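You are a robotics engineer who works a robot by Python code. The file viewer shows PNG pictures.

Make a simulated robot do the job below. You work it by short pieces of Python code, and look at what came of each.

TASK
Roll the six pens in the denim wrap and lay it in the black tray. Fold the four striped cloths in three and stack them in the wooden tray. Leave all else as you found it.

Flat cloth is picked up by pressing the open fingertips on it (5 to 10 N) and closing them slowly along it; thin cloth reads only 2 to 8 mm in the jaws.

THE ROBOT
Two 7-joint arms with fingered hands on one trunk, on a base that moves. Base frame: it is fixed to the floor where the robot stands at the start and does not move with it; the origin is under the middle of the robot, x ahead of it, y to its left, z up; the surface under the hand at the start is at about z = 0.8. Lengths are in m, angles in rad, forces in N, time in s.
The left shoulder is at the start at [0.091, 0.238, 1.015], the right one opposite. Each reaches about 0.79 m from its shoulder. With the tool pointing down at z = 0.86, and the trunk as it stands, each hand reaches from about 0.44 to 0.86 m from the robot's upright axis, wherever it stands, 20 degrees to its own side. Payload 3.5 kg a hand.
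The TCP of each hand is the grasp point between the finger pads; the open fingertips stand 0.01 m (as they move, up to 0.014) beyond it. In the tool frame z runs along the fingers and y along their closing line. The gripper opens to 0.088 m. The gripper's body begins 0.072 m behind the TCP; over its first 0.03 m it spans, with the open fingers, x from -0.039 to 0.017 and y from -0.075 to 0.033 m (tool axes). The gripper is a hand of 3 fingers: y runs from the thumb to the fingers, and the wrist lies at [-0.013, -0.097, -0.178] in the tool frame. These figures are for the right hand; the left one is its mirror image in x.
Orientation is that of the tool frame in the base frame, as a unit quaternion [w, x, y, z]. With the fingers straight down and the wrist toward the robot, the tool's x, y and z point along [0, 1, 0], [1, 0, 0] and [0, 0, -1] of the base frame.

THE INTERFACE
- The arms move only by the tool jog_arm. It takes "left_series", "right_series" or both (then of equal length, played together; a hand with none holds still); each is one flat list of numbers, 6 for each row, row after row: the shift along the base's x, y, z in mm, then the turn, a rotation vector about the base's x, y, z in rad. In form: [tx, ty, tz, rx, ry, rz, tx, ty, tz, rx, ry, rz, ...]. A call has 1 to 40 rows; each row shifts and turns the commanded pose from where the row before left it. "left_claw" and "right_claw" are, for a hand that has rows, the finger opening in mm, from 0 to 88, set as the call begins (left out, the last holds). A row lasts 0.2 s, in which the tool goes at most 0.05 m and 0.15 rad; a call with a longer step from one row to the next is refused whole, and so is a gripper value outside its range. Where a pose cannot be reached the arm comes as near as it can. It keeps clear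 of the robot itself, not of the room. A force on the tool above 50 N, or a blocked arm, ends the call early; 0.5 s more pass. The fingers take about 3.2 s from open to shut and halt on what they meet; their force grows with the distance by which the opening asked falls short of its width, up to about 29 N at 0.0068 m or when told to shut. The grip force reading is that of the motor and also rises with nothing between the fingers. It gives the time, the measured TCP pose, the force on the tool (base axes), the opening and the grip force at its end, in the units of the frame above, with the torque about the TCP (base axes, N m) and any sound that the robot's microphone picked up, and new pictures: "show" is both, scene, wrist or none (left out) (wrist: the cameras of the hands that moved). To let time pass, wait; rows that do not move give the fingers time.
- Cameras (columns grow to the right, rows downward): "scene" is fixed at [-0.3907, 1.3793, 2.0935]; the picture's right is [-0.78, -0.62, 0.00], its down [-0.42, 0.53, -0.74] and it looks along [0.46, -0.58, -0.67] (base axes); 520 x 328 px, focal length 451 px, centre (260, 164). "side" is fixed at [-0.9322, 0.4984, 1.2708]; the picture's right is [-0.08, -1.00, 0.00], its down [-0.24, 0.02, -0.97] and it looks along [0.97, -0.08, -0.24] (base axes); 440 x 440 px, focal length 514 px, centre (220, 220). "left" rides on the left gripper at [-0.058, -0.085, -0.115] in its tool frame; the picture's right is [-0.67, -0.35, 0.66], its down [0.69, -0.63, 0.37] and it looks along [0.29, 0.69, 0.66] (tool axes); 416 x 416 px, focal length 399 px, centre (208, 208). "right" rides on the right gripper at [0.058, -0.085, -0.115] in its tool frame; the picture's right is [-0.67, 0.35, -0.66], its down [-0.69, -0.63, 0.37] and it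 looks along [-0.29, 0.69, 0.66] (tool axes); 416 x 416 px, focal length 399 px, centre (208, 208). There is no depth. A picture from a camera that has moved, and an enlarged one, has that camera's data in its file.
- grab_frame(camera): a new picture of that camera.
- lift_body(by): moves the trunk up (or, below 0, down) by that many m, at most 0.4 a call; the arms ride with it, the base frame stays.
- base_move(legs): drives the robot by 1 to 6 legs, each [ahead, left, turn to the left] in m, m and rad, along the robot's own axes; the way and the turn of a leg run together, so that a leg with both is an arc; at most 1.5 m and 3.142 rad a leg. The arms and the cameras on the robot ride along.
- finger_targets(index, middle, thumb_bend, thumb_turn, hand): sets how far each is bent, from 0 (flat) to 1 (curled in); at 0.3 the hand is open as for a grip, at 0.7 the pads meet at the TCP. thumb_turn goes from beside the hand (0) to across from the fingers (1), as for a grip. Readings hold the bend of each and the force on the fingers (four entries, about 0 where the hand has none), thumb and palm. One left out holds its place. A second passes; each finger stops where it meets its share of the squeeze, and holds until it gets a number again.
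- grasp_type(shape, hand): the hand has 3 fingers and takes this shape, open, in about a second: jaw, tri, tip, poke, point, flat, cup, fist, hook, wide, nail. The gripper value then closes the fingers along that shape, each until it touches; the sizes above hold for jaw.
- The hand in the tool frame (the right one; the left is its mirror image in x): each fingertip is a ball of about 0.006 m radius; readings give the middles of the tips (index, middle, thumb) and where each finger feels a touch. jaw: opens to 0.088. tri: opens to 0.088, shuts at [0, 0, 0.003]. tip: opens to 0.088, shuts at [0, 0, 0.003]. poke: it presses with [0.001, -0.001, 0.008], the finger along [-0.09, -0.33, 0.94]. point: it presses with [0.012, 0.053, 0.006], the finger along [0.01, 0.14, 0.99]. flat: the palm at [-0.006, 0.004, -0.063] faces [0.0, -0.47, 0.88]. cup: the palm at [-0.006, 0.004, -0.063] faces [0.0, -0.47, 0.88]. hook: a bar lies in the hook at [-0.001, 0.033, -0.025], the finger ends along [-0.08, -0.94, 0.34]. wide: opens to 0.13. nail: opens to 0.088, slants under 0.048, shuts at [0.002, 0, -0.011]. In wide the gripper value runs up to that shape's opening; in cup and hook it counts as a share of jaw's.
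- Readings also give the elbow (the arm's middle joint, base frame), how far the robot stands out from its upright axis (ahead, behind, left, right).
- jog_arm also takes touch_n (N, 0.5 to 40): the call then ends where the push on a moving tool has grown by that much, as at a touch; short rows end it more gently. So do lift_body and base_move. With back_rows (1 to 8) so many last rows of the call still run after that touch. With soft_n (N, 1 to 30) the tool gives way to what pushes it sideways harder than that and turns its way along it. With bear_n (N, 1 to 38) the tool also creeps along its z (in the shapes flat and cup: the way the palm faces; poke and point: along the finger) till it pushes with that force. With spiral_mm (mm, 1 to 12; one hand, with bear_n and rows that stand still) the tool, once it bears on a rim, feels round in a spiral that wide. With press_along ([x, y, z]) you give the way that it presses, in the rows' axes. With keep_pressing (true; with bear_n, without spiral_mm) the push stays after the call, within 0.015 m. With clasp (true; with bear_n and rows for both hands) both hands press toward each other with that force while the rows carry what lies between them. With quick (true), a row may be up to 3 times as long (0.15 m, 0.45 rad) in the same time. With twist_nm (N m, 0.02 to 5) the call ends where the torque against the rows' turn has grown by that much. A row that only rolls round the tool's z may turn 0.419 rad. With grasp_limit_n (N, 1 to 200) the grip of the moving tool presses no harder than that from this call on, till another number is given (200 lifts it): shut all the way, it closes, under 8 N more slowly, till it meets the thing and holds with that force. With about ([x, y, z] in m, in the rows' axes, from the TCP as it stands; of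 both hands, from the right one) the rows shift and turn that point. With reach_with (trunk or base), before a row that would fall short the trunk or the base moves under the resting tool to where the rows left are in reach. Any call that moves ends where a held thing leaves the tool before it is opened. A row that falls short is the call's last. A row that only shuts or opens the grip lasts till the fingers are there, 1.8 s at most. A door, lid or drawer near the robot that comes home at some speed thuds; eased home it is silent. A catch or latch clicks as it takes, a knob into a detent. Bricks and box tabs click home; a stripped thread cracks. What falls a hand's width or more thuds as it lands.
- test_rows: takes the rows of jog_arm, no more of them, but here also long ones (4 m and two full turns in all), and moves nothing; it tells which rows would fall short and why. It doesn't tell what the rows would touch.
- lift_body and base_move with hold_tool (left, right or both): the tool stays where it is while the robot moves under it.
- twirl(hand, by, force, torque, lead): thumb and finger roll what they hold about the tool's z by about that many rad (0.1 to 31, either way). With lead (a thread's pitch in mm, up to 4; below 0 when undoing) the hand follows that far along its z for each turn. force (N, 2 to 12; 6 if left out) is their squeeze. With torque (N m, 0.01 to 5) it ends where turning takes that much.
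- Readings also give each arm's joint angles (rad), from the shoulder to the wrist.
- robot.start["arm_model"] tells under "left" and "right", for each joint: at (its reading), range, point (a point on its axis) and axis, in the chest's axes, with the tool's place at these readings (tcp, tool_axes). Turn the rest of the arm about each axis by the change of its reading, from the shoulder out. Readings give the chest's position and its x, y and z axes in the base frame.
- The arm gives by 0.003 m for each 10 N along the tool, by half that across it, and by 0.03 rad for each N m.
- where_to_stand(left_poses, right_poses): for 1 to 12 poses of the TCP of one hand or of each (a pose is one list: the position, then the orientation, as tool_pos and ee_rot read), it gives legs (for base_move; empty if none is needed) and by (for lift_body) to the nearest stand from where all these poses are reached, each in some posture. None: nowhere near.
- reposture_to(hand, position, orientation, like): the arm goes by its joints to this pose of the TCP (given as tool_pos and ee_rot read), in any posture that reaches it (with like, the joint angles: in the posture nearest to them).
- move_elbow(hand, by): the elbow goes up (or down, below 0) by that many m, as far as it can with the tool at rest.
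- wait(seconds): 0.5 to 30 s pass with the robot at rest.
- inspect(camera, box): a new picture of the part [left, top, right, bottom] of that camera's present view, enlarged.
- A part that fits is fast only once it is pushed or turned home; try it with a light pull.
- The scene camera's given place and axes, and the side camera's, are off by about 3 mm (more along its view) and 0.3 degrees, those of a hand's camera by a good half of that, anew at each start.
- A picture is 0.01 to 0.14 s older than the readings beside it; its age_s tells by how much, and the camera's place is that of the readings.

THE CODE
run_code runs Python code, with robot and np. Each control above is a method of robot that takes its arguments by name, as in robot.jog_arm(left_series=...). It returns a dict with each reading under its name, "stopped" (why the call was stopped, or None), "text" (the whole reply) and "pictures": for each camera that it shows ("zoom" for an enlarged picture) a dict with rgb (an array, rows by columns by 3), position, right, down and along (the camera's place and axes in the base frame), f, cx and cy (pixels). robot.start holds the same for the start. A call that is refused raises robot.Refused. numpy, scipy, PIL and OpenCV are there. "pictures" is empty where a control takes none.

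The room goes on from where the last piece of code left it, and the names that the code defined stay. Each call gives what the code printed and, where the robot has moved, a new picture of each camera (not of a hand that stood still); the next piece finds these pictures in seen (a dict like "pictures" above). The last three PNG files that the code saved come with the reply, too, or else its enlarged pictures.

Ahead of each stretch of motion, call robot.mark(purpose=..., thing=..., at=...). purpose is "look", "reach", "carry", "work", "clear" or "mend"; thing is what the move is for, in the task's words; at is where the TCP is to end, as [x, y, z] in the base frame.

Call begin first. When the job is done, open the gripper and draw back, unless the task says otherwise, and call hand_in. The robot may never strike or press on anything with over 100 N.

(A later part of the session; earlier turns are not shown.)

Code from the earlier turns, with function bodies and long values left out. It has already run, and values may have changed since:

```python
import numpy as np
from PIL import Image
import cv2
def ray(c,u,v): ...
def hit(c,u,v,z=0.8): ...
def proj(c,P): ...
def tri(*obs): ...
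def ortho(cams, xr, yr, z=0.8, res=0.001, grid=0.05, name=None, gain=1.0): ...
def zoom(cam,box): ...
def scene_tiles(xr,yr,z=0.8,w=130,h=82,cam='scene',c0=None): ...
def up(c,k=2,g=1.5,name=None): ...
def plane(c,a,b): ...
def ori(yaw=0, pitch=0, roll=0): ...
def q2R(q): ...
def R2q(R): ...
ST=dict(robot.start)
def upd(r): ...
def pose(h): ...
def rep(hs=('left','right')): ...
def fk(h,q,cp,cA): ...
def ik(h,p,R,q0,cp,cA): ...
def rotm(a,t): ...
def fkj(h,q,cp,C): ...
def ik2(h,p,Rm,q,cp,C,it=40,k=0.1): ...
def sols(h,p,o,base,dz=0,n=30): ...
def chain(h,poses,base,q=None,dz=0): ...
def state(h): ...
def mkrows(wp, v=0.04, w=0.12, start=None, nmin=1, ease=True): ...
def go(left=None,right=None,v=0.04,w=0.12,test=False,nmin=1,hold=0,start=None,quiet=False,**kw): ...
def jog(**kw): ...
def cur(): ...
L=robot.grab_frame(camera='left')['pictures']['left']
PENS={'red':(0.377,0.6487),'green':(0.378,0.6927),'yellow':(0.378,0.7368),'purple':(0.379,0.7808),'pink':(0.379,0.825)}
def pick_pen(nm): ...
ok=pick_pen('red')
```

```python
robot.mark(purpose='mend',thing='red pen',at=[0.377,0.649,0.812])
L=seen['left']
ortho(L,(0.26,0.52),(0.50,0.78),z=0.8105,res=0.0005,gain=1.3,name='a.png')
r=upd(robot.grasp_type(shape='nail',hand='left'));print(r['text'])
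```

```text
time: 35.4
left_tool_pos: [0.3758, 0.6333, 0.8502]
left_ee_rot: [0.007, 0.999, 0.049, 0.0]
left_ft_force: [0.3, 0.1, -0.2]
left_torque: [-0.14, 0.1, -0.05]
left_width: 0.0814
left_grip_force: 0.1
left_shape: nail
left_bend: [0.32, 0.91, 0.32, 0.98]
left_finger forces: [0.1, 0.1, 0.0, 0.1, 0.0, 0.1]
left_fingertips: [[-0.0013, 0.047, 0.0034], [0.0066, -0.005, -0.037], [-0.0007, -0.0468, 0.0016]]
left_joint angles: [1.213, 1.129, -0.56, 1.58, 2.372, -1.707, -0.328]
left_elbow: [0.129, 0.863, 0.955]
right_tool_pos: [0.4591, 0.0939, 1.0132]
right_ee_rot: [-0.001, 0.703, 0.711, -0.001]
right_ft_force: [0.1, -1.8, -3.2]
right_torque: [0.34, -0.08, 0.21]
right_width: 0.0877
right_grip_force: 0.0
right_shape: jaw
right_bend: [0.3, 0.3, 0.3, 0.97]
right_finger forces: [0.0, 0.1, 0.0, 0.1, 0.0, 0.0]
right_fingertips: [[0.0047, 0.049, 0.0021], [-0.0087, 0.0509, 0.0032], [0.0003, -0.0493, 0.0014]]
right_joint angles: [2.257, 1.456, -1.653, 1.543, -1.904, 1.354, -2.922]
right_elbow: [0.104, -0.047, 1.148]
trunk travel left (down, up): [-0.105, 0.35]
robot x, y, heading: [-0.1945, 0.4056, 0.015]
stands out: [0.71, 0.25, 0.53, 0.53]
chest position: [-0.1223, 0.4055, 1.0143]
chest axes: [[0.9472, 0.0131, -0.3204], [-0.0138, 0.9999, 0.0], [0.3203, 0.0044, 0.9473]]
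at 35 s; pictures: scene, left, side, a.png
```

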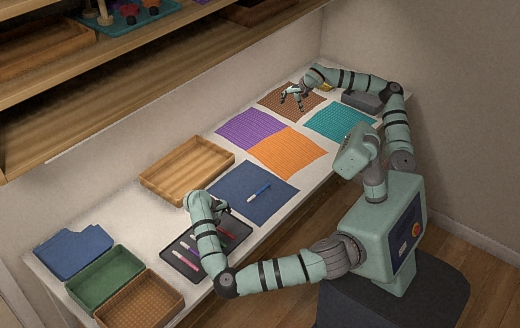

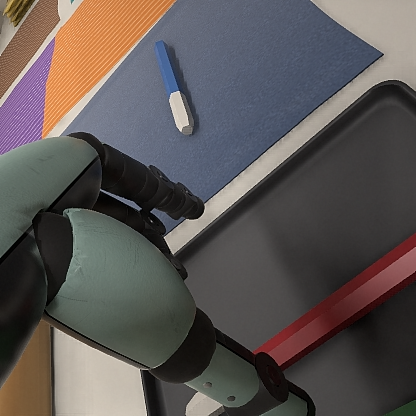

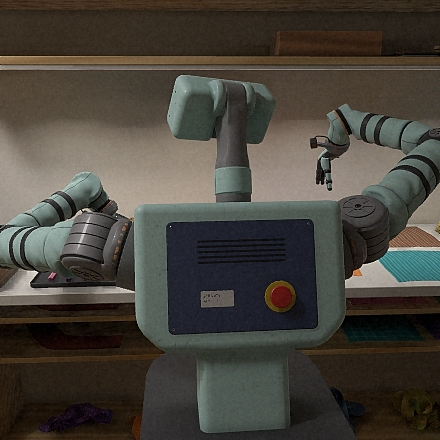

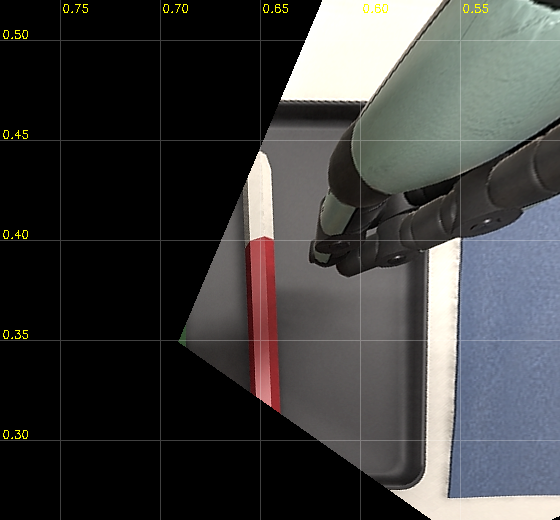

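```python
go(left=[(0.377,0.649,0.828,-87.5,0,0)],nmin=10,left_claw=23)
print(ST['left_fingertips'],ST['left_bend'])
```

```text
t 38.5 stopped: None base [-0.1945, 0.4056, 0.015] chest [-0.1222, 0.4056, 1.0143]
  left [0.3763 0.6479 0.8285] ypr [-87.6   0.2   0.1] F [-0.3, -0.1, -0.8] w 0.0237 g 0.1 ff [0.0, 0.0, 0.1, 0.0, 0.1, 0.0] elb [0.126, 0.864, 0.946] q [1.178, 1.117, -0.56, 1.536, 2.382, -1.742, -0.421]
[[-0.0025, 0.018, -0.0115], [0.007, -0.0032, -0.0394], [-0.0012, -0.0182, -0.0121]] [0.71, 0.93, 0.5, 1.0]
at 38 s; pictures: scene, left, side
```

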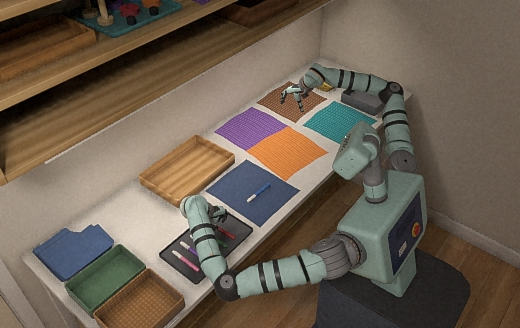

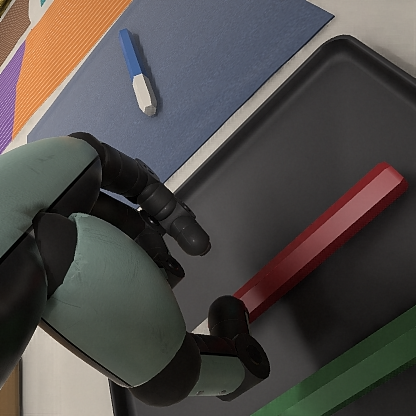

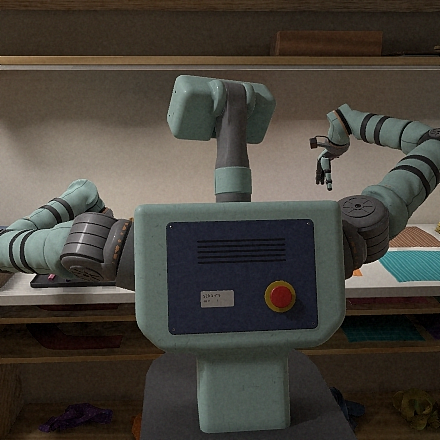

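```python
go(left=[(0.379,0.649,0.802,-87.5,0,0)],v=0.012,quiet=True)
r=jog(left_series=[0]*6*3,bear_n=3)
print(ST['left_fingertips'],r.get('left_touch'))
r=jog(left_series=[0]*6*2,bear_n=3,left_claw=0,grasp_limit_n=5)
print(ST['left_fingertips'],r.get('left_touch'))
r=jog(left_series=[0,0,8,0,0,0]*3)
print(ST['left_fingertips'],r.get('left_touch'))
```

```text
t 40.4 stopped: None base [-0.1945, 0.4056, 0.015] chest [-0.1226, 0.4053, 1.0144]
  left [0.3786 0.6487 0.8012] ypr [-87.5  -0.3  -0.4] F [-1.1, -1.0, 3.9] w 0.0233 g 0.2 ff [3.5, 0.0, 0.0, 0.1, 0.5, 0.1] elb [0.124, 0.86, 0.931] q [1.133, 1.084, -0.559, 1.504, 2.342, -1.712, -0.476]
[[-0.0012, 0.0163, -0.011], [0.007, -0.0032, -0.0394], [-0.0012, -0.0182, -0.0121]] [[-0.0046, 0.0141, -0.0047], None, [-0.0012, -0.0172, -0.0052]]
t 41.9 stopped: None base [-0.1945, 0.4056, 0.015] chest [-0.1225, 0.4054, 1.0143]
  left [0.3788 0.6489 0.8007] ypr [-87.6  -0.2  -0.3] F [0.3, -1.3, 1.1] w 0.0111 g 5.6 ff [5.2, 0.0, 0.0, 0.0, 3.2, 0.0] elb [0.125, 0.86, 0.931] q [1.134, 1.082, -0.56, 1.504, 2.34, -1.714, -0.476]
[[-0.0025, 0.0088, -0.0109], [0.0072, -0.0027, -0.0453], [-0.0025, -0.0133, -0.0119]] [[-0.0042, 0.008, -0.0091], None, [-0.0014, -0.0084, -0.0111]]
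t 43.0 stopped: None base [-0.1945, 0.4056, 0.015] chest [-0.1222, 0.4056, 1.0142]
  left [0.3789 0.6488 0.8239] ypr [-87.5  -0.2  -0.3] F [0.5, -1.4, -3.6] w 0.0092 g 5.1 ff [3.2, 0.0, 0.1, 0.1, 3.3, 0.0] elb [0.128, 0.862, 0.944] q [1.178, 1.108, -0.564, 1.513, 2.384, -1.744, -0.435]
[[-0.0025, 0.0088, -0.0109], [0.0067, -0.0025, -0.048], [-0.0002, -0.013, -0.0118]] [[-0.0029, 0.005, -0.0119], None, [-0.0023, -0.0078, -0.0099]]
at 43 s; pictures: scene, left, side
```

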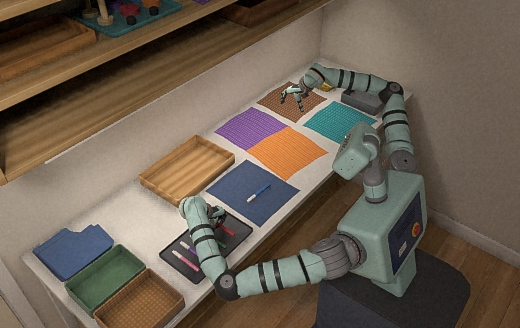

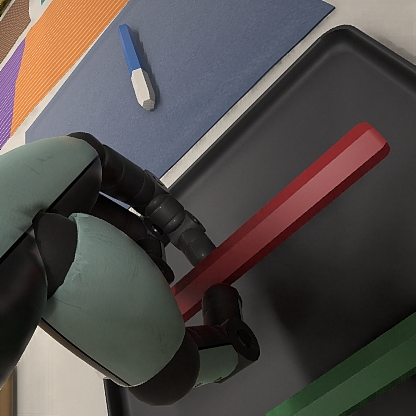

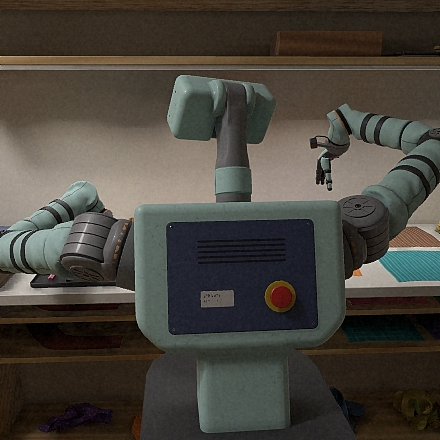

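```python
def pen_in_hand(u,v,c=None,zt=-0.0105):
    c=c or seen['left'];p,R=pose('left');d=R.inv().apply(ray(c,u,v));o=R.inv().apply(np.array(c['position'])-p)
    P=o+d*(zt-o[2])/d[2];return P
print(pen_in_hand(372,141))
robot.mark(purpose='carry',thing='red pen',at=[0.3715,0.42,0.807])
go(left=[(0.378,0.62,0.845,-78,0,0),(0.374,0.52,0.85,-42,-8,0),(0.3715,0.42,0.83,-3,-20,0),(0.3715,0.42,0.815,-3,-20,0)],w=0.13)
print(ST['left_fingertips'],ST.get('left_touch'))
```

```text
[-0.07158654 -0.00551506 -0.0105    ]
t 46.6 stopped: None base [-0.1945, 0.4056, 0.015] chest [-0.1222, 0.4047, 1.0142]
  left [0.3715 0.42   0.8153] ypr [ -2.9 -20.1   0.4] F [-1.9, -1.4, 0.0] w 0.0092 g 3.8 ff [3.2, 0.1, 0.1, 0.0, 3.2, 0.1] elb [0.193, 0.717, 0.882] q [1.319, 0.569, -0.993, 2.049, 0.908, -2.107, 2.026]
[[-0.0025, 0.0088, -0.0109], [0.0067, -0.0025, -0.048], [-0.0002, -0.013, -0.0118]] [[-0.0018, 0.0054, -0.0129], None, [-0.0022, -0.0086, -0.0099]]
at 47 s; pictures: scene, left, side
```

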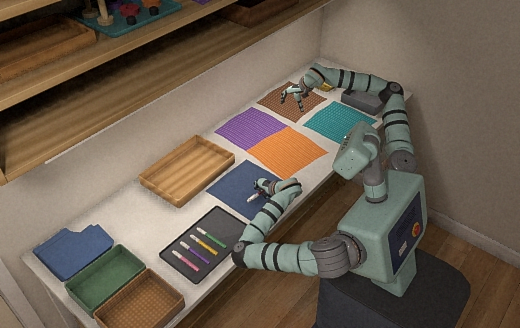

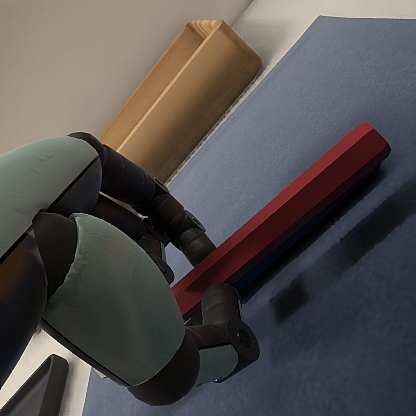

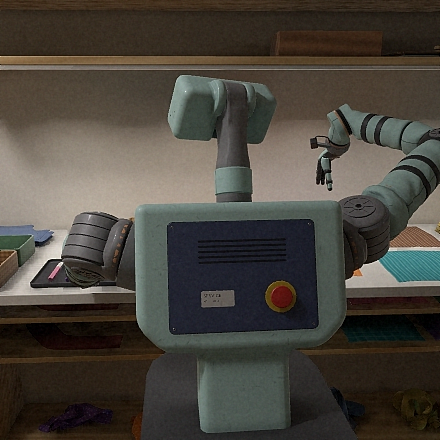

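```python
go(left=[(0.3715,0.42,0.8065,-1.5,-20,0)],v=0.006)
robot.mark(purpose='clear',thing='red pen',at=[0.37,0.44,0.85])
jog(left_series=[0]*6*3,left_claw=23)
go(left=[(0.369,0.42,0.825,-1.5,-18,0),(0.365,0.45,0.855,-14,-6,0)])
L=robot.grab_frame(camera='left')['pictures']['left']
ortho(L,(0.26,0.52),(0.28,0.56),z=0.808,res=0.0005,gain=1.3,name='a.png')
```

```text
t 47.9 stopped: None base [-0.1945, 0.4056, 0.015] chest [-0.1225, 0.4046, 1.0143]
  left [0.3719 0.4204 0.8063] ypr [ -1.7 -20.   -0.2] F [0.7, -0.6, -0.1] w 0.0096 g 5.1 ff [3.9, 0.1, 0.1, 0.1, 3.3, 0.0] elb [0.191, 0.717, 0.876] q [1.302, 0.564, -1.004, 2.037, 0.878, -2.093, 2.04]
t 49.6 stopped: None base [-0.1945, 0.4056, 0.015] chest [-0.1224, 0.4046, 1.0143]
  left [0.3719 0.4204 0.8062] ypr [ -1.7 -19.9  -0.2] F [1.0, -0.7, 0.0] w 0.0233 g 0.2 ff [0.1, 0.1, 0.1, 0.0, 0.0, 0.0] elb [0.191, 0.717, 0.876] q [1.302, 0.564, -1.004, 2.037, 0.88, -2.093, 2.04]
t 50.8 stopped: None base [-0.1945, 0.4056, 0.015] chest [-0.1223, 0.4049, 1.0144]
  left [0.3648 0.4499 0.8558] ypr [-14.  -6.  -0.] F [0.2, -0.9, -3.3] w 0.0241 g 0.0 ff [0.0, 0.0, 0.1, 0.0, 0.1, 0.0] elb [0.196, 0.749, 0.913] q [1.361, 0.689, -0.764, 2.046, 1.347, -2.039, 1.716]
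at 51 s; pictures: scene, left, side, a.png
```

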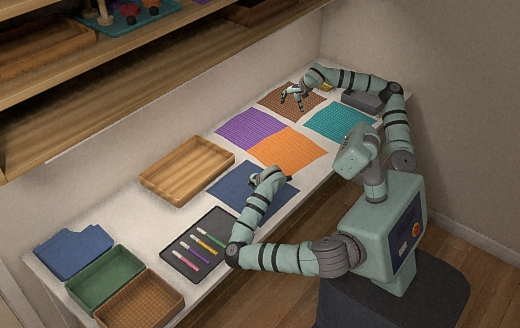

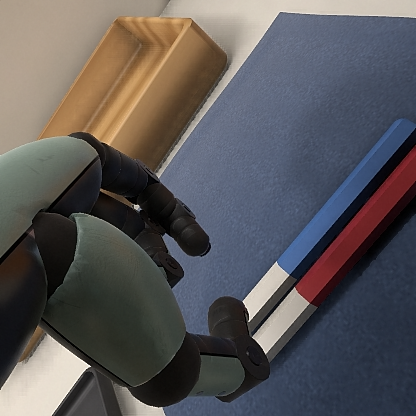

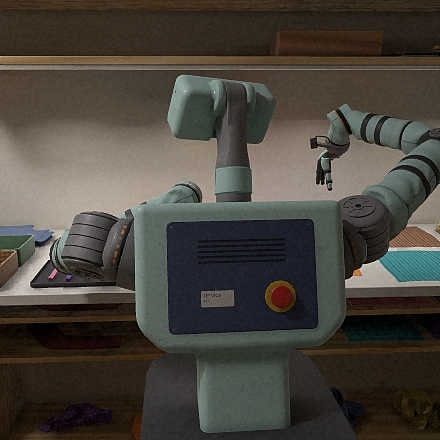

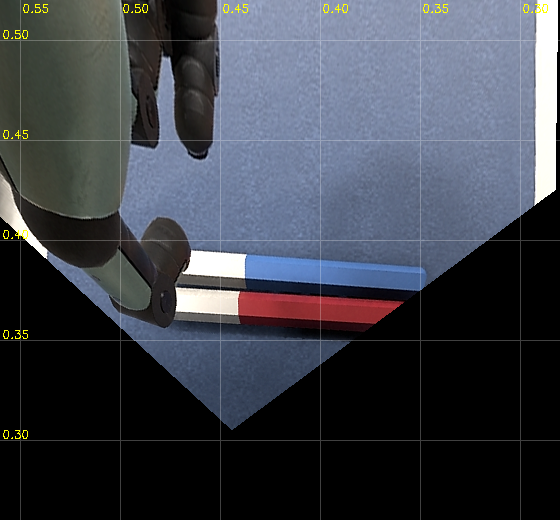

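```python
def pick_pen(nm):
    x,y=PENS[nm];x+=0.002
    robot.mark(purpose='reach',thing=nm+' pen',at=[x,y,0.801])
    s=state('left')
    go(left=[(x,(s[1]+y)/2+0.02,0.855,(s[3]-90)/2-5,0,0),(x,y,0.825,-90,0,0),(x,y,0.803,-90,0,0)],w=0.135,left_claw=23,quiet=True)
    upd(robot.jog_arm(left_series=[0]*6*2,bear_n=3))
    r=jog(left_series=[0]*6*2,bear_n=3,left_claw=0,grasp_limit_n=5)
    print(ST['left_fingertips'],r.get('left_touch'))
    return ST['left_width']>0.006 and ST['left_grip_force']>3
def carry_pen(nm,X,Y,Z,yaw,pitch,dz=0.009):
    robot.mark(purpose='carry',thing=nm+' pen',at=[X,Y,Z])
    s=state('left');x,y=s[:2]
    A=mkrows({'left':[(x-0.002,y-0.035,0.85,-78,0,0),((x+X)/2,(y+Y)/2-0.01,0.858,-42,pitch*0.4,0),(X,Y,Z+0.025,yaw,pitch,0),(X,Y,Z+dz,yaw,pitch,0)]},0.04,0.13,start={'left':s+np.array([0,0,0.024,0,0,0])})
    r=jog(left_series=[0,0,8,0,0,0]*3+A['left_series'])
    print(ST['left_fingertips'],r.get('left_touch'))
if pick_pen('green'): carry_pen('green',0.355,0.42,0.808,-1.5,-15)
```

```text
t 57.1 stopped: None base [-0.1945, 0.4056, 0.015] chest [-0.1223, 0.4054, 1.0135]
  left [0.3797 0.6923 0.8009] ypr [-89.9  -0.1  -0. ] F [0.4, -1.9, 2.1] w 0.0107 g 5.2 ff [5.2, 0.1, 0.0, 0.0, 4.3, 0.0] elb [0.12, 0.852, 0.9] q [1.037, 0.988, -0.29, 1.415, 2.365, -2.03, -0.44]
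[[-0.003, 0.0095, -0.0104], [0.0075, -0.003, -0.0458], [-0.0026, -0.0134, -0.0121]] [[-0.0034, 0.0086, -0.0102], None, [-0.0009, -0.0081, -0.0108]]
t 62.0 stopped: None base [-0.1945, 0.4056, 0.015] chest [-0.1222, 0.4046, 1.0139]
  left [0.3555 0.4202 0.8159] ypr [ -1.7 -15.2   0.1] F [-1.6, -0.6, -1.3] w 0.0081 g 5.0 ff [3.9, 0.0, 0.1, 0.1, 3.9, 0.1] elb [0.187, 0.704, 0.862] q [1.264, 0.503, -0.892, 2.065, 1.03, -2.262, 2.042]
[[-0.0024, 0.0093, -0.0099], [0.0075, -0.0028, -0.0485], [-0.0027, -0.0124, -0.0119]] [[-0.0024, 0.005, -0.0106], None, [-0.003, -0.0088, -0.0099]]
at 62 s; pictures: scene, left, side
```

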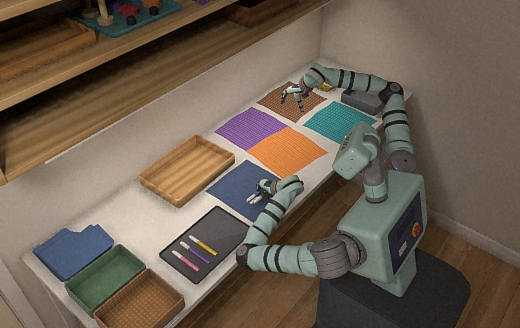

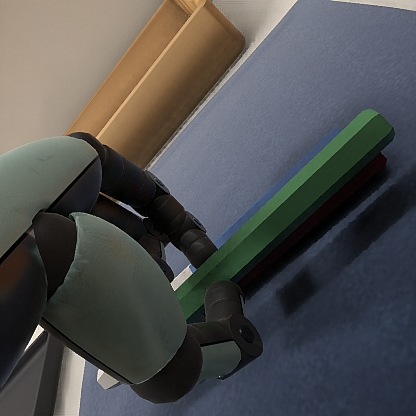

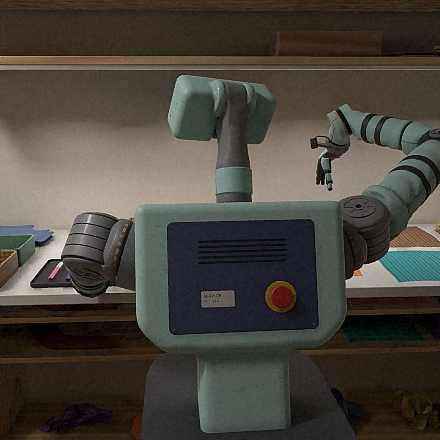

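```python
P=pen_in_hand(377,127);print(P)
def lay_pen(nm,X,Y,Z,yaw,pitch,last=False):
    go(left=[(X,Y,Z,yaw,pitch,0)],v=0.006)
    robot.mark(purpose='clear',thing=nm+' pen',at=[X,Y+0.03,0.86])
    jog(left_series=[0]*6*3,left_claw=23)
    go(left=[(X+0.02*np.sin(np.radians(pitch)),Y,Z+0.02,yaw,pitch*0.9,0),(X-0.006,Y+0.028,0.86,-14,pitch*0.3,0)])
    L=robot.grab_frame(camera='left')['pictures']['left']
    ortho(L,(0.26,0.52),(0.28,0.56),z=0.808,res=0.0005,gain=1.3,name='a.png')
lay_pen('green',0.355,0.42,0.808,-3,-15)
```

```text
[-0.07490508 -0.00395357 -0.0105    ]
t 62.8 stopped: None base [-0.1945, 0.4056, 0.015] chest [-0.1222, 0.4046, 1.014]
  left [0.3551 0.4196 0.8075] ypr [ -2.8 -14.8   0. ] F [-0.4, -2.0, 0.9] w 0.0081 g 4.9 ff [3.9, 0.1, 0.0, 0.0, 4.0, 0.1] elb [0.185, 0.709, 0.861] q [1.255, 0.515, -0.906, 2.061, 1.002, -2.203, 2.009]
t 64.5 stopped: None base [-0.1945, 0.4056, 0.015] chest [-0.1222, 0.4046, 1.0139]
  left [0.355  0.4196 0.8074] ypr [ -2.9 -14.8   0.1] F [-0.3, -1.9, 1.6] w 0.0233 g 0.1 ff [0.0, 0.0, 0.0, 0.1, 0.0, 0.1] elb [0.185, 0.709, 0.861] q [1.255, 0.517, -0.908, 2.061, 1.002, -2.201, 2.007]
t 65.8 stopped: None base [-0.1945, 0.4056, 0.015] chest [-0.1219, 0.4047, 1.0135]
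  left [0.3489 0.4489 0.8607] ypr [-14.   -4.5   0.1] F [1.5, -0.8, -1.7] w 0.0233 g 0.0 ff [0.0, 0.0, 0.0, 0.1, 0.0, 0.0] elb [0.195, 0.737, 0.896] q [1.323, 0.628, -0.688, 2.084, 1.431, -2.211, 1.778]
at 66 s; pictures: scene, left, side, a.png
```

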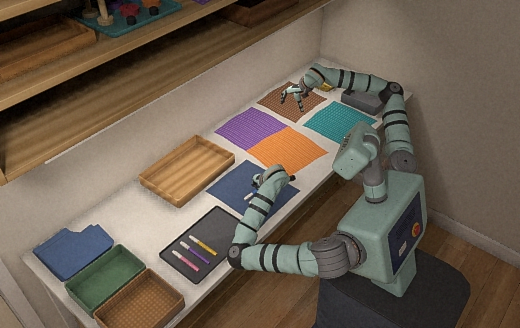

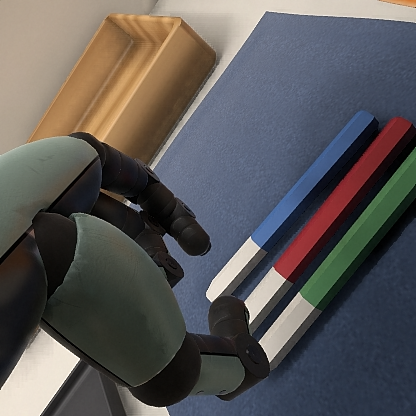

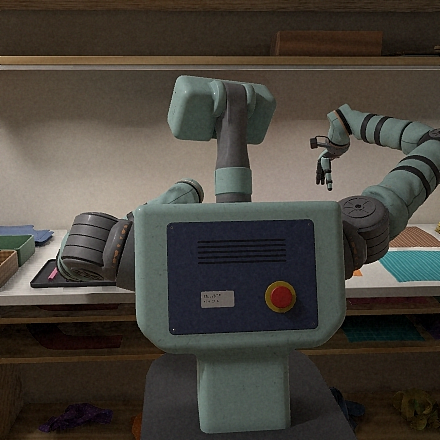

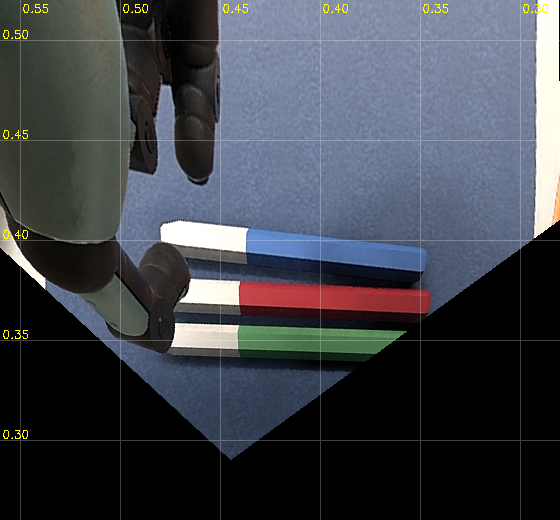

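```python
if pick_pen('yellow'): carry_pen('yellow',0.3615,0.42,0.811,-2,0)
```

```text
t 72.0 stopped: None base [-0.1945, 0.4056, 0.015] chest [-0.1222, 0.4055, 1.0131]
  left [0.3798 0.7357 0.8009] ypr [-89.9   0.    0. ] F [0.6, -0.5, 1.5] w 0.0107 g 4.9 ff [4.6, 0.0, 0.0, 0.0, 3.0, 0.0] elb [0.117, 0.848, 0.888] q [1.002, 0.942, -0.117, 1.323, 2.405, -2.257, -0.407]
[[-0.0034, 0.0089, -0.0107], [0.0066, -0.0029, -0.0452], [-0.0019, -0.0129, -0.0123]] [[-0.0044, 0.0072, -0.0103], None, [-0.0017, -0.0096, -0.0107]]
t 76.9 stopped: None base [-0.1945, 0.4056, 0.015] chest [-0.1215, 0.4046, 1.0127]
  left [0.3625 0.4205 0.8196] ypr [-2.3  0.1 -0.4] F [-0.5, -1.7, -0.1] w 0.0096 g 5.1 ff [2.9, 0.0, 0.1, 0.1, 3.0, 0.0] elb [0.209, 0.706, 0.907] q [1.417, 0.555, -0.874, 1.908, 1.415, -2.22, 2.04]
[[-0.0034, 0.0089, -0.0107], [0.0067, -0.0029, -0.0471], [-0.0019, -0.0129, -0.0123]] [[-0.0023, 0.0052, -0.0119], None, [-0.0024, -0.0083, -0.0101]]
at 77 s; pictures: scene, left, side
```

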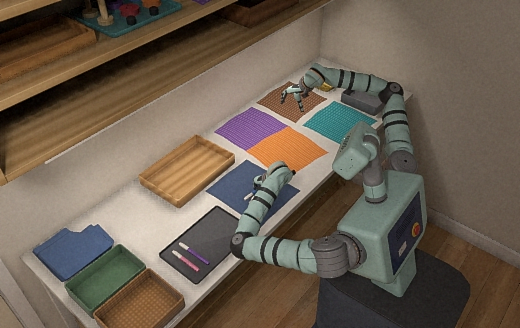

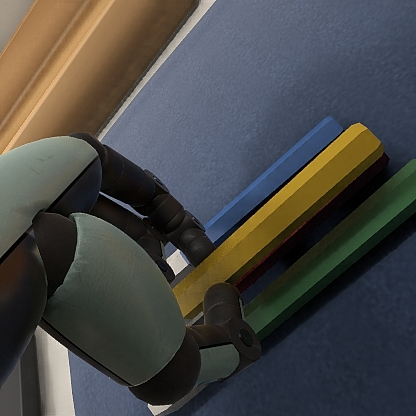

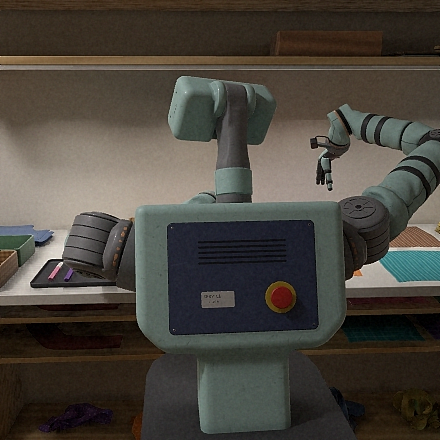

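```python
lay_pen('yellow',0.3615,0.42,0.8115,-2,0)
```

```text
t 77.7 stopped: None base [-0.1945, 0.4056, 0.015] chest [-0.1215, 0.4046, 1.0127]
  left [0.3613 0.4203 0.811 ] ypr [-1.7 -0.2 -0.1] F [0.5, -0.1, -1.2] w 0.0096 g 4.9 ff [2.8, 0.0, 0.0, 0.0, 3.0, 0.0] elb [0.207, 0.705, 0.902] q [1.405, 0.548, -0.89, 1.908, 1.388, -2.217, 2.051]
t 79.2 stopped: None base [-0.1945, 0.4056, 0.015] chest [-0.1215, 0.4046, 1.0127]
  left [0.3613 0.4203 0.8113] ypr [-1.7 -0.2 -0.1] F [0.5, -0.1, -1.1] w 0.0233 g 0.2 ff [0.0, 0.0, 0.1, 0.0, 0.0, 0.0] elb [0.207, 0.705, 0.902] q [1.405, 0.548, -0.89, 1.908, 1.388, -2.217, 2.051]
t 80.5 stopped: None base [-0.1945, 0.4056, 0.015] chest [-0.1215, 0.4047, 1.0127]
  left [0.3555 0.4483 0.8604] ypr [-13.9   0.1   0.5] F [1.1, -1.5, -2.0] w 0.0233 g 0.0 ff [0.0, 0.0, 0.0, 0.0, 0.0, 0.0] elb [0.204, 0.739, 0.922] q [1.412, 0.668, -0.749, 2.005, 1.529, -2.161, 1.78]
at 81 s; pictures: scene, left, side, a.png
```

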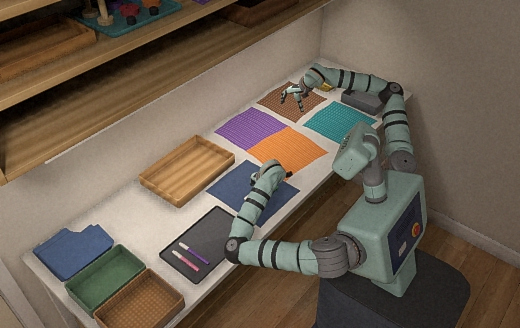

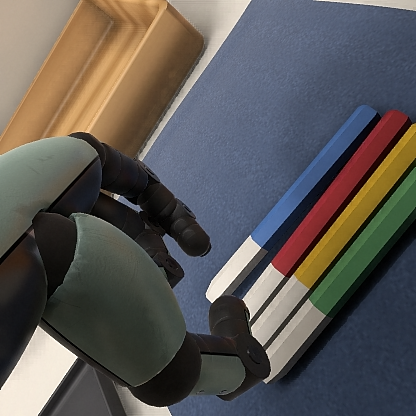

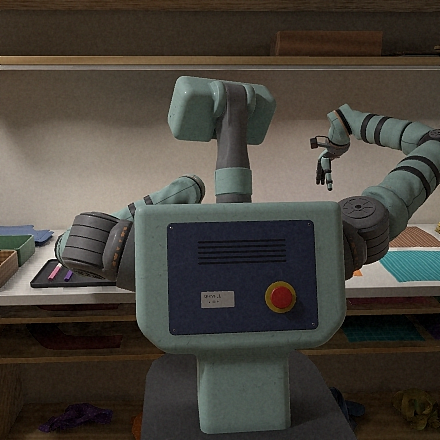

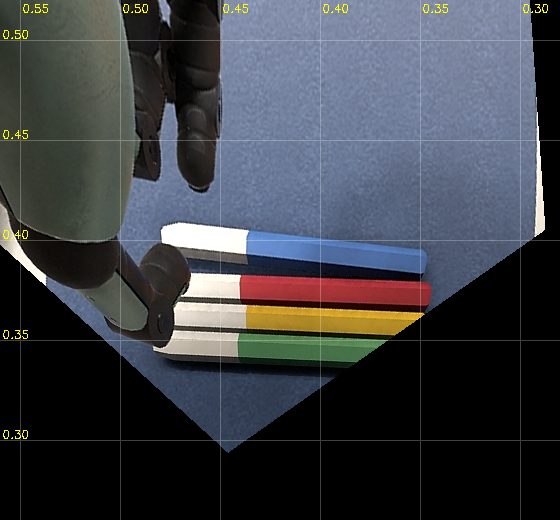

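```python
if pick_pen('purple'):
    carry_pen('purple',0.368,0.42,0.8115,-2,0)
```

```text
t 86.1 stopped: None base [-0.1945, 0.4056, 0.015] chest [-0.1221, 0.4057, 1.0135]
  left [0.3809 0.7817 0.8006] ypr [-90.1   0.1  -0.1] F [1.8, -0.3, 1.3] w 0.0115 g 4.7 ff [3.1, 0.0, 0.0, 0.0, 3.5, 0.1] elb [0.114, 0.859, 0.904] q [1.019, 1.004, -0.126, 1.185, 2.464, -2.307, -0.508]
[[-0.0023, 0.0094, -0.011], [0.0077, -0.0034, -0.0447], [-0.0015, -0.0124, -0.0118]] [[-0.0036, 0.0076, -0.0116], None, [-0.0016, -0.0082, -0.0102]]
t 90.3 stopped: None base [-0.1945, 0.4056, 0.015] chest [-0.1219, 0.4048, 1.0141]
  left [0.3679 0.4189 0.8196] ypr [-2.3  0.2 -0.1] F [-0.4, -2.7, -0.4] w 0.0074 g 4.8 ff [4.2, 0.1, 0.0, 0.0, 4.2, 0.0] elb [0.21, 0.703, 0.912] q [1.429, 0.55, -0.887, 1.876, 1.403, -2.194, 2.019]
[[-0.002, 0.0094, -0.01], [0.0071, -0.0024, -0.0469], [-0.0015, -0.0124, -0.0118]] [[-0.0034, 0.0047, -0.0112], None, [-0.0025, -0.0074, -0.0106]]
at 90 s; pictures: scene, left, side
```

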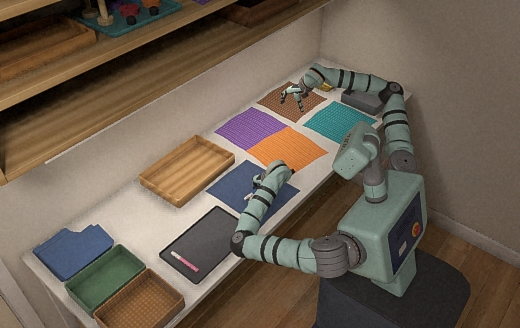

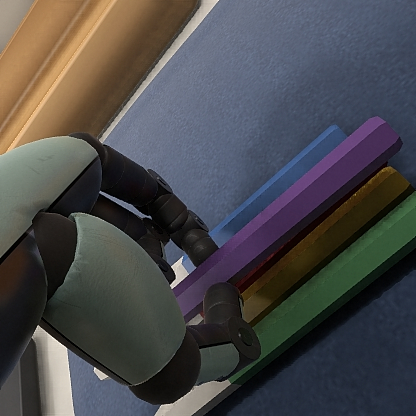

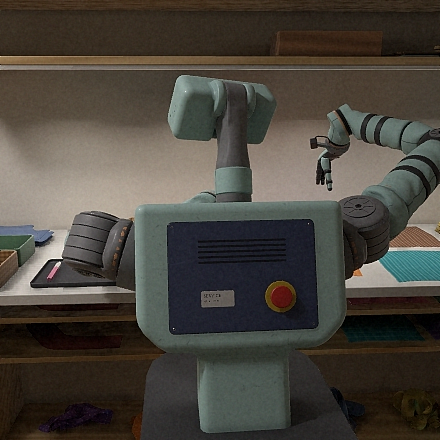

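```python
print(pen_in_hand(385,135))
lay_pen('purple',0.368,0.42,0.8112,0,0)
```

```text
[-0.07462912 -0.00815765 -0.0105    ]
t 91.1 stopped: None base [-0.1945, 0.4056, 0.015] chest [-0.1221, 0.4046, 1.0141]
  left [0.3681 0.4206 0.8117] ypr [ 0.2 -0.2  0.1] F [0.5, 0.2, -0.2] w 0.0074 g 5.3 ff [4.1, 0.0, 0.1, 0.0, 4.2, 0.0] elb [0.209, 0.702, 0.908] q [1.419, 0.545, -0.904, 1.874, 1.382, -2.21, 2.066]
t 92.6 stopped: None base [-0.1945, 0.4056, 0.015] chest [-0.1221, 0.4045, 1.0141]
  left [0.368  0.4205 0.8118] ypr [ 0.2 -0.2  0.1] F [0.5, 0.3, 0.0] w 0.0226 g 0.1 ff [0.0, 0.0, 0.0, 0.1, 0.0, 0.0] elb [0.209, 0.702, 0.908] q [1.419, 0.545, -0.904, 1.874, 1.384, -2.21, 2.066]
t 93.9 stopped: None base [-0.1945, 0.4056, 0.015] chest [-0.1222, 0.4046, 1.0141]
  left [0.3618 0.4475 0.86  ] ypr [-13.8  -0.   -0.2] F [1.1, -1.6, -1.2] w 0.0226 g 0.1 ff [0.0, 0.0, 0.0, 0.0, 0.1, 0.0] elb [0.204, 0.739, 0.924] q [1.412, 0.668, -0.754, 1.979, 1.504, -2.119, 1.749]
at 94 s; pictures: scene, left, side, a.png
```

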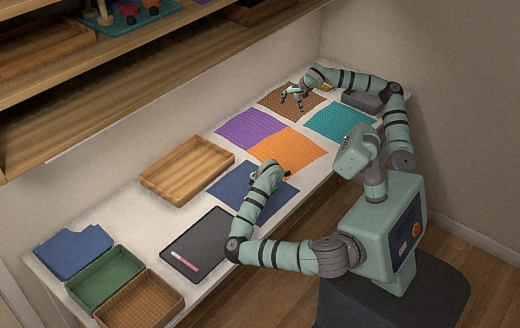

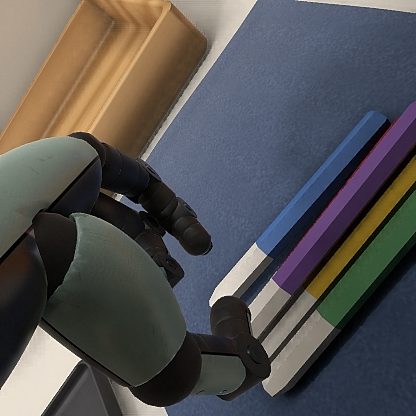

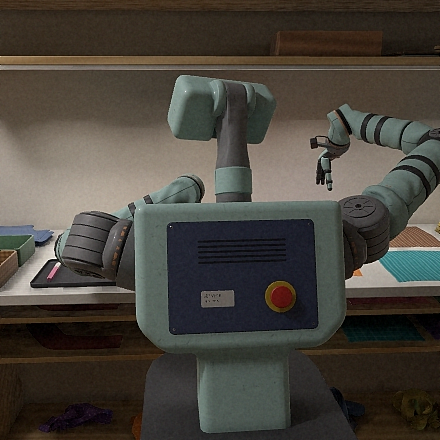

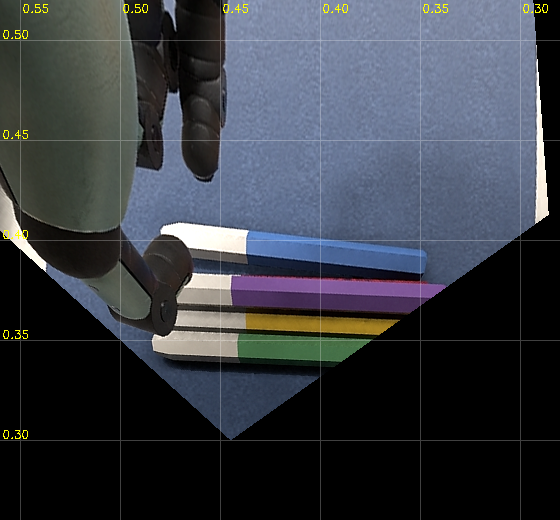

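```python
robot.mark(purpose='reach',thing='pink pen',at=[0.381,0.825,0.801])
r=upd(robot.move_elbow(hand='left',by=0.09));rep('left')
if pick_pen('pink'):
    carry_pen('pink',0.3575,0.42,0.8195,-1,-20)
```

```text
t 95.0 stopped: None base [-0.1945, 0.4056, 0.015] chest [-0.1216, 0.4048, 1.013]
  left [0.3618 0.4471 0.86  ] ypr [-13.8  -0.   -0.2] F [-0.7, -0.4, -1.7] w 0.0226 g 0.0 ff [0.1, 0.1, 0.1, 0.0, 0.0, 0.0] elb [0.21, 0.763, 1.009] q [1.682, 0.86, -1.103, 1.991, 1.515, -1.759, 1.777]
t 100.8 stopped: None base [-0.1945, 0.4056, 0.015] chest [-0.1221, 0.4057, 1.0131]
  left [0.3807 0.8266 0.8035] ypr [-90.   -0.1  -0.1] F [2.1, -0.7, 4.0] w 0.0096 g 5.3 ff [3.8, 0.1, 0.0, 0.0, 4.8, 0.0] elb [0.105, 0.887, 0.969] q [1.173, 1.257, -0.625, 1.031, 2.681, -2.023, -0.878]
[[-0.0031, 0.0084, -0.0117], [0.007, -0.0029, -0.0467], [-0.002, -0.0132, -0.0116]] [[-0.0033, 0.0058, -0.0086], None, [-0.0022, -0.0093, -0.0107]]
t 105.1 stopped: None base [-0.1945, 0.4056, 0.015] chest [-0.1217, 0.4047, 1.013]
  left [0.3577 0.4193 0.827 ] ypr [ -1.2 -20.    0.3] F [-0.8, -0.7, 0.3] w 0.007 g 5.3 ff [4.3, 0.0, 0.1, 0.0, 4.9, 0.0] elb [0.208, 0.718, 0.913] q [1.436, 0.611, -1.086, 2.098, 1.061, -2.208, 2.229]
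[[-0.0026, 0.0079, -0.01], [0.0063, -0.002, -0.0483], [-0.0026, -0.0121, -0.0126]] [[-0.0017, 0.004, -0.0065], None, [-0.0017, -0.0091, -0.0078]]
at 105 s; pictures: scene, left, side
```

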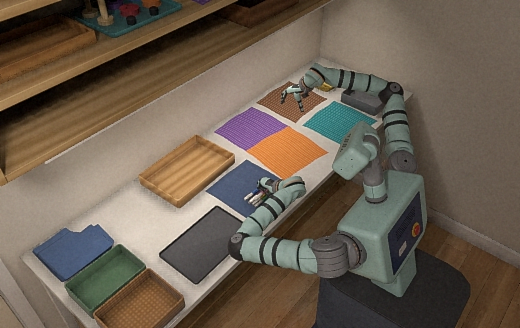

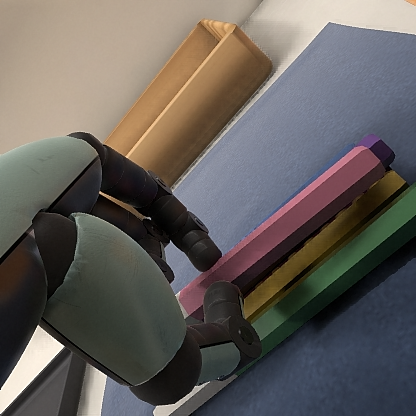

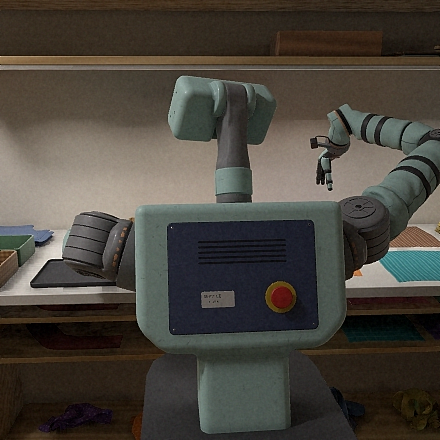

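```python
print(pen_in_hand(368,163,zt=-0.005))
go(left=[(0.356,0.42,0.819,0,-20,0)],v=0.006)
robot.mark(purpose='clear',thing='pink pen',at=[0.33,0.48,0.87])
jog(left_series=[0]*6*3,left_claw=23)
go(left=[(0.350,0.42,0.84,0,-18,0),(0.33,0.47,0.875,-10,-4,0)])
L=robot.grab_frame(camera='left')['pictures']['left']
ortho(L,(0.26,0.52),(0.28,0.56),z=0.808,res=0.0005,gain=1.3,name='a.png')
T=scene_tiles((0.24,0.58),(0.26,0.57),w=87,h=55)
ortho(T,(0.22,0.60),(0.24,0.60),z=0.802,res=0.0005,gain=1.3,name='b.png')
```

```text
[-0.0659531  -0.00710812 -0.005     ]
t 106.6 stopped: None base [-0.1945, 0.4056, 0.015] chest [-0.1221, 0.4046, 1.0135]
  left [0.3562 0.4199 0.8186] ypr [  0.2 -20.2  -0. ] F [1.9, 0.6, 0.8] w 0.0063 g 4.8 ff [4.8, 0.0, 0.0, 0.0, 4.8, 0.0] elb [0.207, 0.717, 0.91] q [1.428, 0.606, -1.112, 2.094, 1.042, -2.217, 2.269]
t 108.2 stopped: None base [-0.1945, 0.4056, 0.015] chest [-0.122, 0.4046, 1.0135]
  left [0.3561 0.4198 0.8186] ypr [  0.1 -20.1  -0.1] F [2.1, 0.5, 0.8] w 0.0229 g 0.0 ff [0.0, 0.0, 0.0, 0.0, 0.1, 0.1] elb [0.207, 0.717, 0.91] q [1.428, 0.606, -1.112, 2.094, 1.044, -2.218, 2.267]
t 109.7 stopped: None base [-0.1945, 0.4056, 0.015] chest [-0.122, 0.4049, 1.0135]
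  left [0.3297 0.47   0.8757] ypr [-9.9 -3.7 -0.1] F [0.7, -1.3, -2.3] w 0.0229 g 0.1 ff [0.0, 0.0, 0.0, 0.0, 0.0, 0.0] elb [0.198, 0.77, 0.949] q [1.45, 0.801, -0.806, 2.182, 1.576, -2.182, 1.986]
at 110 s; pictures: scene, left, side, a.png, b.png
```

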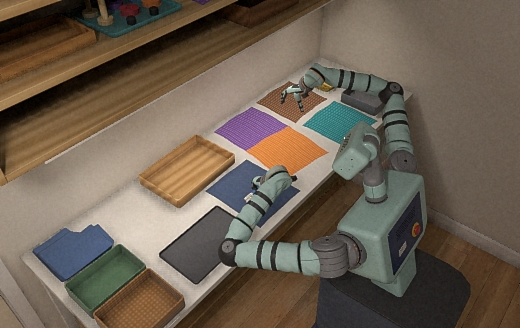

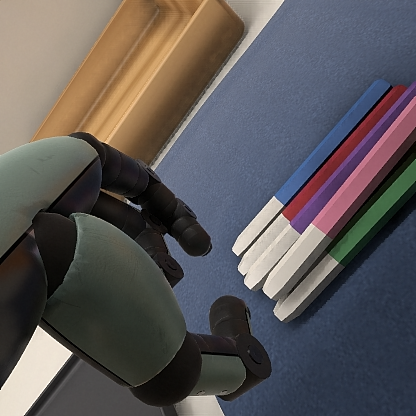

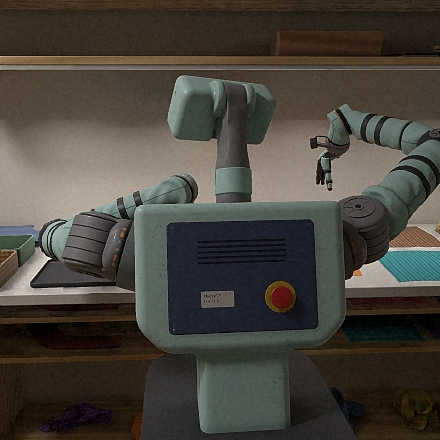

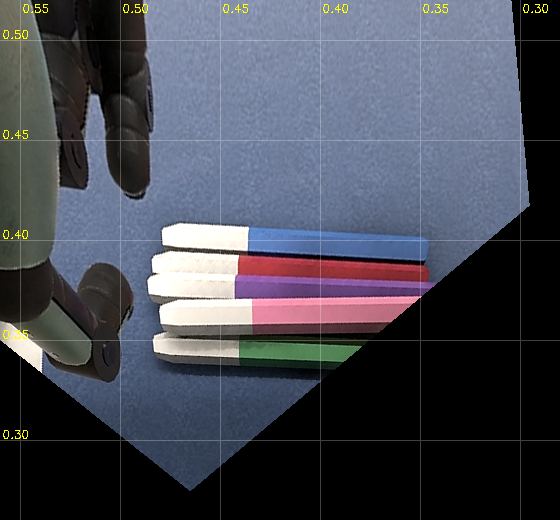

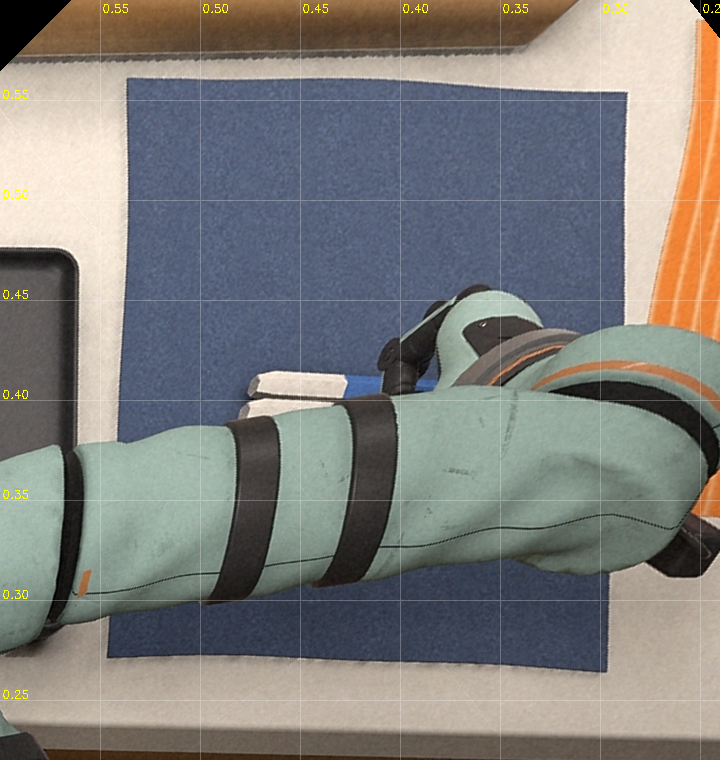

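```python
go(left=[(0.31,0.50,0.86,-4,-4,0),(0.297,0.513,0.825,-1.8,-5,0)],right=[(0.33,0.29,0.90,-1,-4,0),(0.291,0.324,0.825,-1.8,-5,0)],test=True)
go(left=[(0.31,0.50,0.86,-4,-4,0),(0.297,0.513,0.81,-1.8,-5,0),(0.33,0.513,0.86,-1.8,10,0),(0.42,0.51,0.82,-1.8,30,0)],right=[(0.33,0.29,0.90,-1,-4,0),(0.291,0.324,0.81,-1.8,-5,0),(0.324,0.324,0.86,-1.8,10,0),(0.414,0.321,0.82,-1.8,30,0)],test=True)
```

```text
10 rows: every row is in reach
left fingertips at the last pose, as now bent (base frame): [[0.314, 0.51, 0.837], [0.291, 0.521, 0.865], [0.278, 0.511, 0.835]]
right fingertips at the last pose, as now bent (base frame): [[0.339, 0.328, 0.829], [0.339, 0.314, 0.828], [0.24, 0.326, 0.821]]
17 rows: every row is in reach
left fingertips at the last pose, as now bent (base frame): [[0.44, 0.507, 0.819], [0.437, 0.517, 0.856], [0.41, 0.508, 0.839]]
right fingertips at the last pose, as now bent (base frame): [[0.454, 0.326, 0.796], [0.454, 0.312, 0.794], [0.369, 0.323, 0.846]]
at 110 s; pictures: scene, side
```

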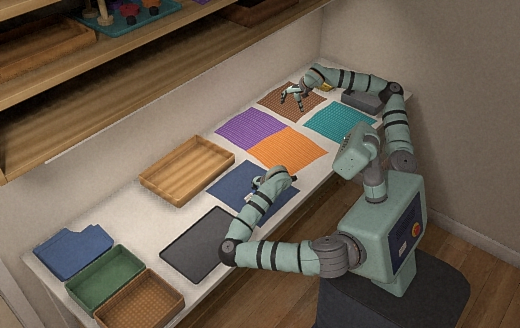

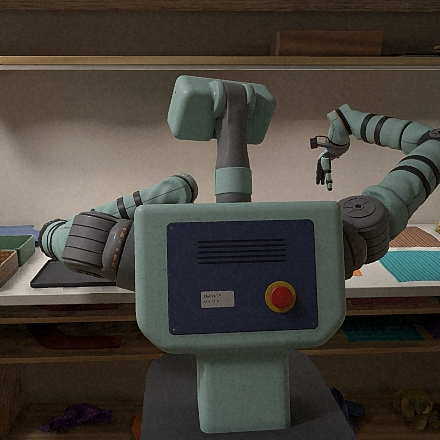

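```python
robot.mark(purpose='reach',thing='denim wrap, near edge',at=[0.297,0.513,0.811])
upd(robot.grasp_type(shape='jaw',hand='left'))
go(left=[(0.31,0.50,0.86,-4,-4,0),(0.297,0.513,0.828,-1.8,-5,0)],right=[(0.33,0.29,0.90,-1,-4,0),(0.291,0.324,0.828,-1.8,-5,0)],nmin=12,left_claw=32,right_claw=32,grasp_limit_n=200)
def tips(h):
    p,R=pose(h);return p+R.apply(np.array(ST[h+'_fingertips']))
print(tips('left').round(4),tips('right').round(4))
def hv(xr,yr,z=0.802,res=0.0005,name='a.png',hs=('left','right'),gain=1.3):
    ims=[]
    for h in hs:
        c=robot.grab_frame(camera=h)['pictures'][h];im=ortho(c,xr,yr,z=z,res=res,gain=gain)
        for hh in ('left','right'):
            for t in tips(hh): cv2.circle(im,(int((yr[1]-t[1])/res),int((xr[1]-t[0])/res)),3,(255,0,0),-1)
        ims.append(im)
    Image.fromarray(np.hstack(ims)).save(name)
hv((0.22,0.45),(0.27,0.57))
```

```text
t 114.2 stopped: None base [-0.1945, 0.4056, 0.015] chest [-0.1221, 0.4057, 1.0131]
  left [0.2973 0.5125 0.8277] ypr [-2.  -5.   0.4] F [-0.1, 0.1, 0.1] w 0.0326 g 0.0 ff [0.1, 0.0, 0.0, 0.0, 0.0, 0.0] elb [0.173, 0.807, 0.932] q [1.333, 0.916, -0.902, 2.367, 1.484, -2.236, 2.222]
  right [0.2901 0.3251 0.8299] ypr [-2.  -5.   0.1] F [0.3, -2.7, -1.0] w 0.0326 g 0.2 ff [0.0, 0.0, 0.0, 0.0, 0.0, 0.0] elb [0.2, 0.057, 1.124] q [2.149, 0.983, -1.772, 2.374, -2.735, 1.674, -1.595]
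[[0.3198 0.5064 0.8271]
 [0.3194 0.5199 0.826 ]
 [0.2758 0.5135 0.824 ]] [[0.312  0.3293 0.8291]
 [0.3122 0.3154 0.8291]
 [0.2679 0.3257 0.8254]]
at 114 s; pictures: scene, right, left, side, a.png
```

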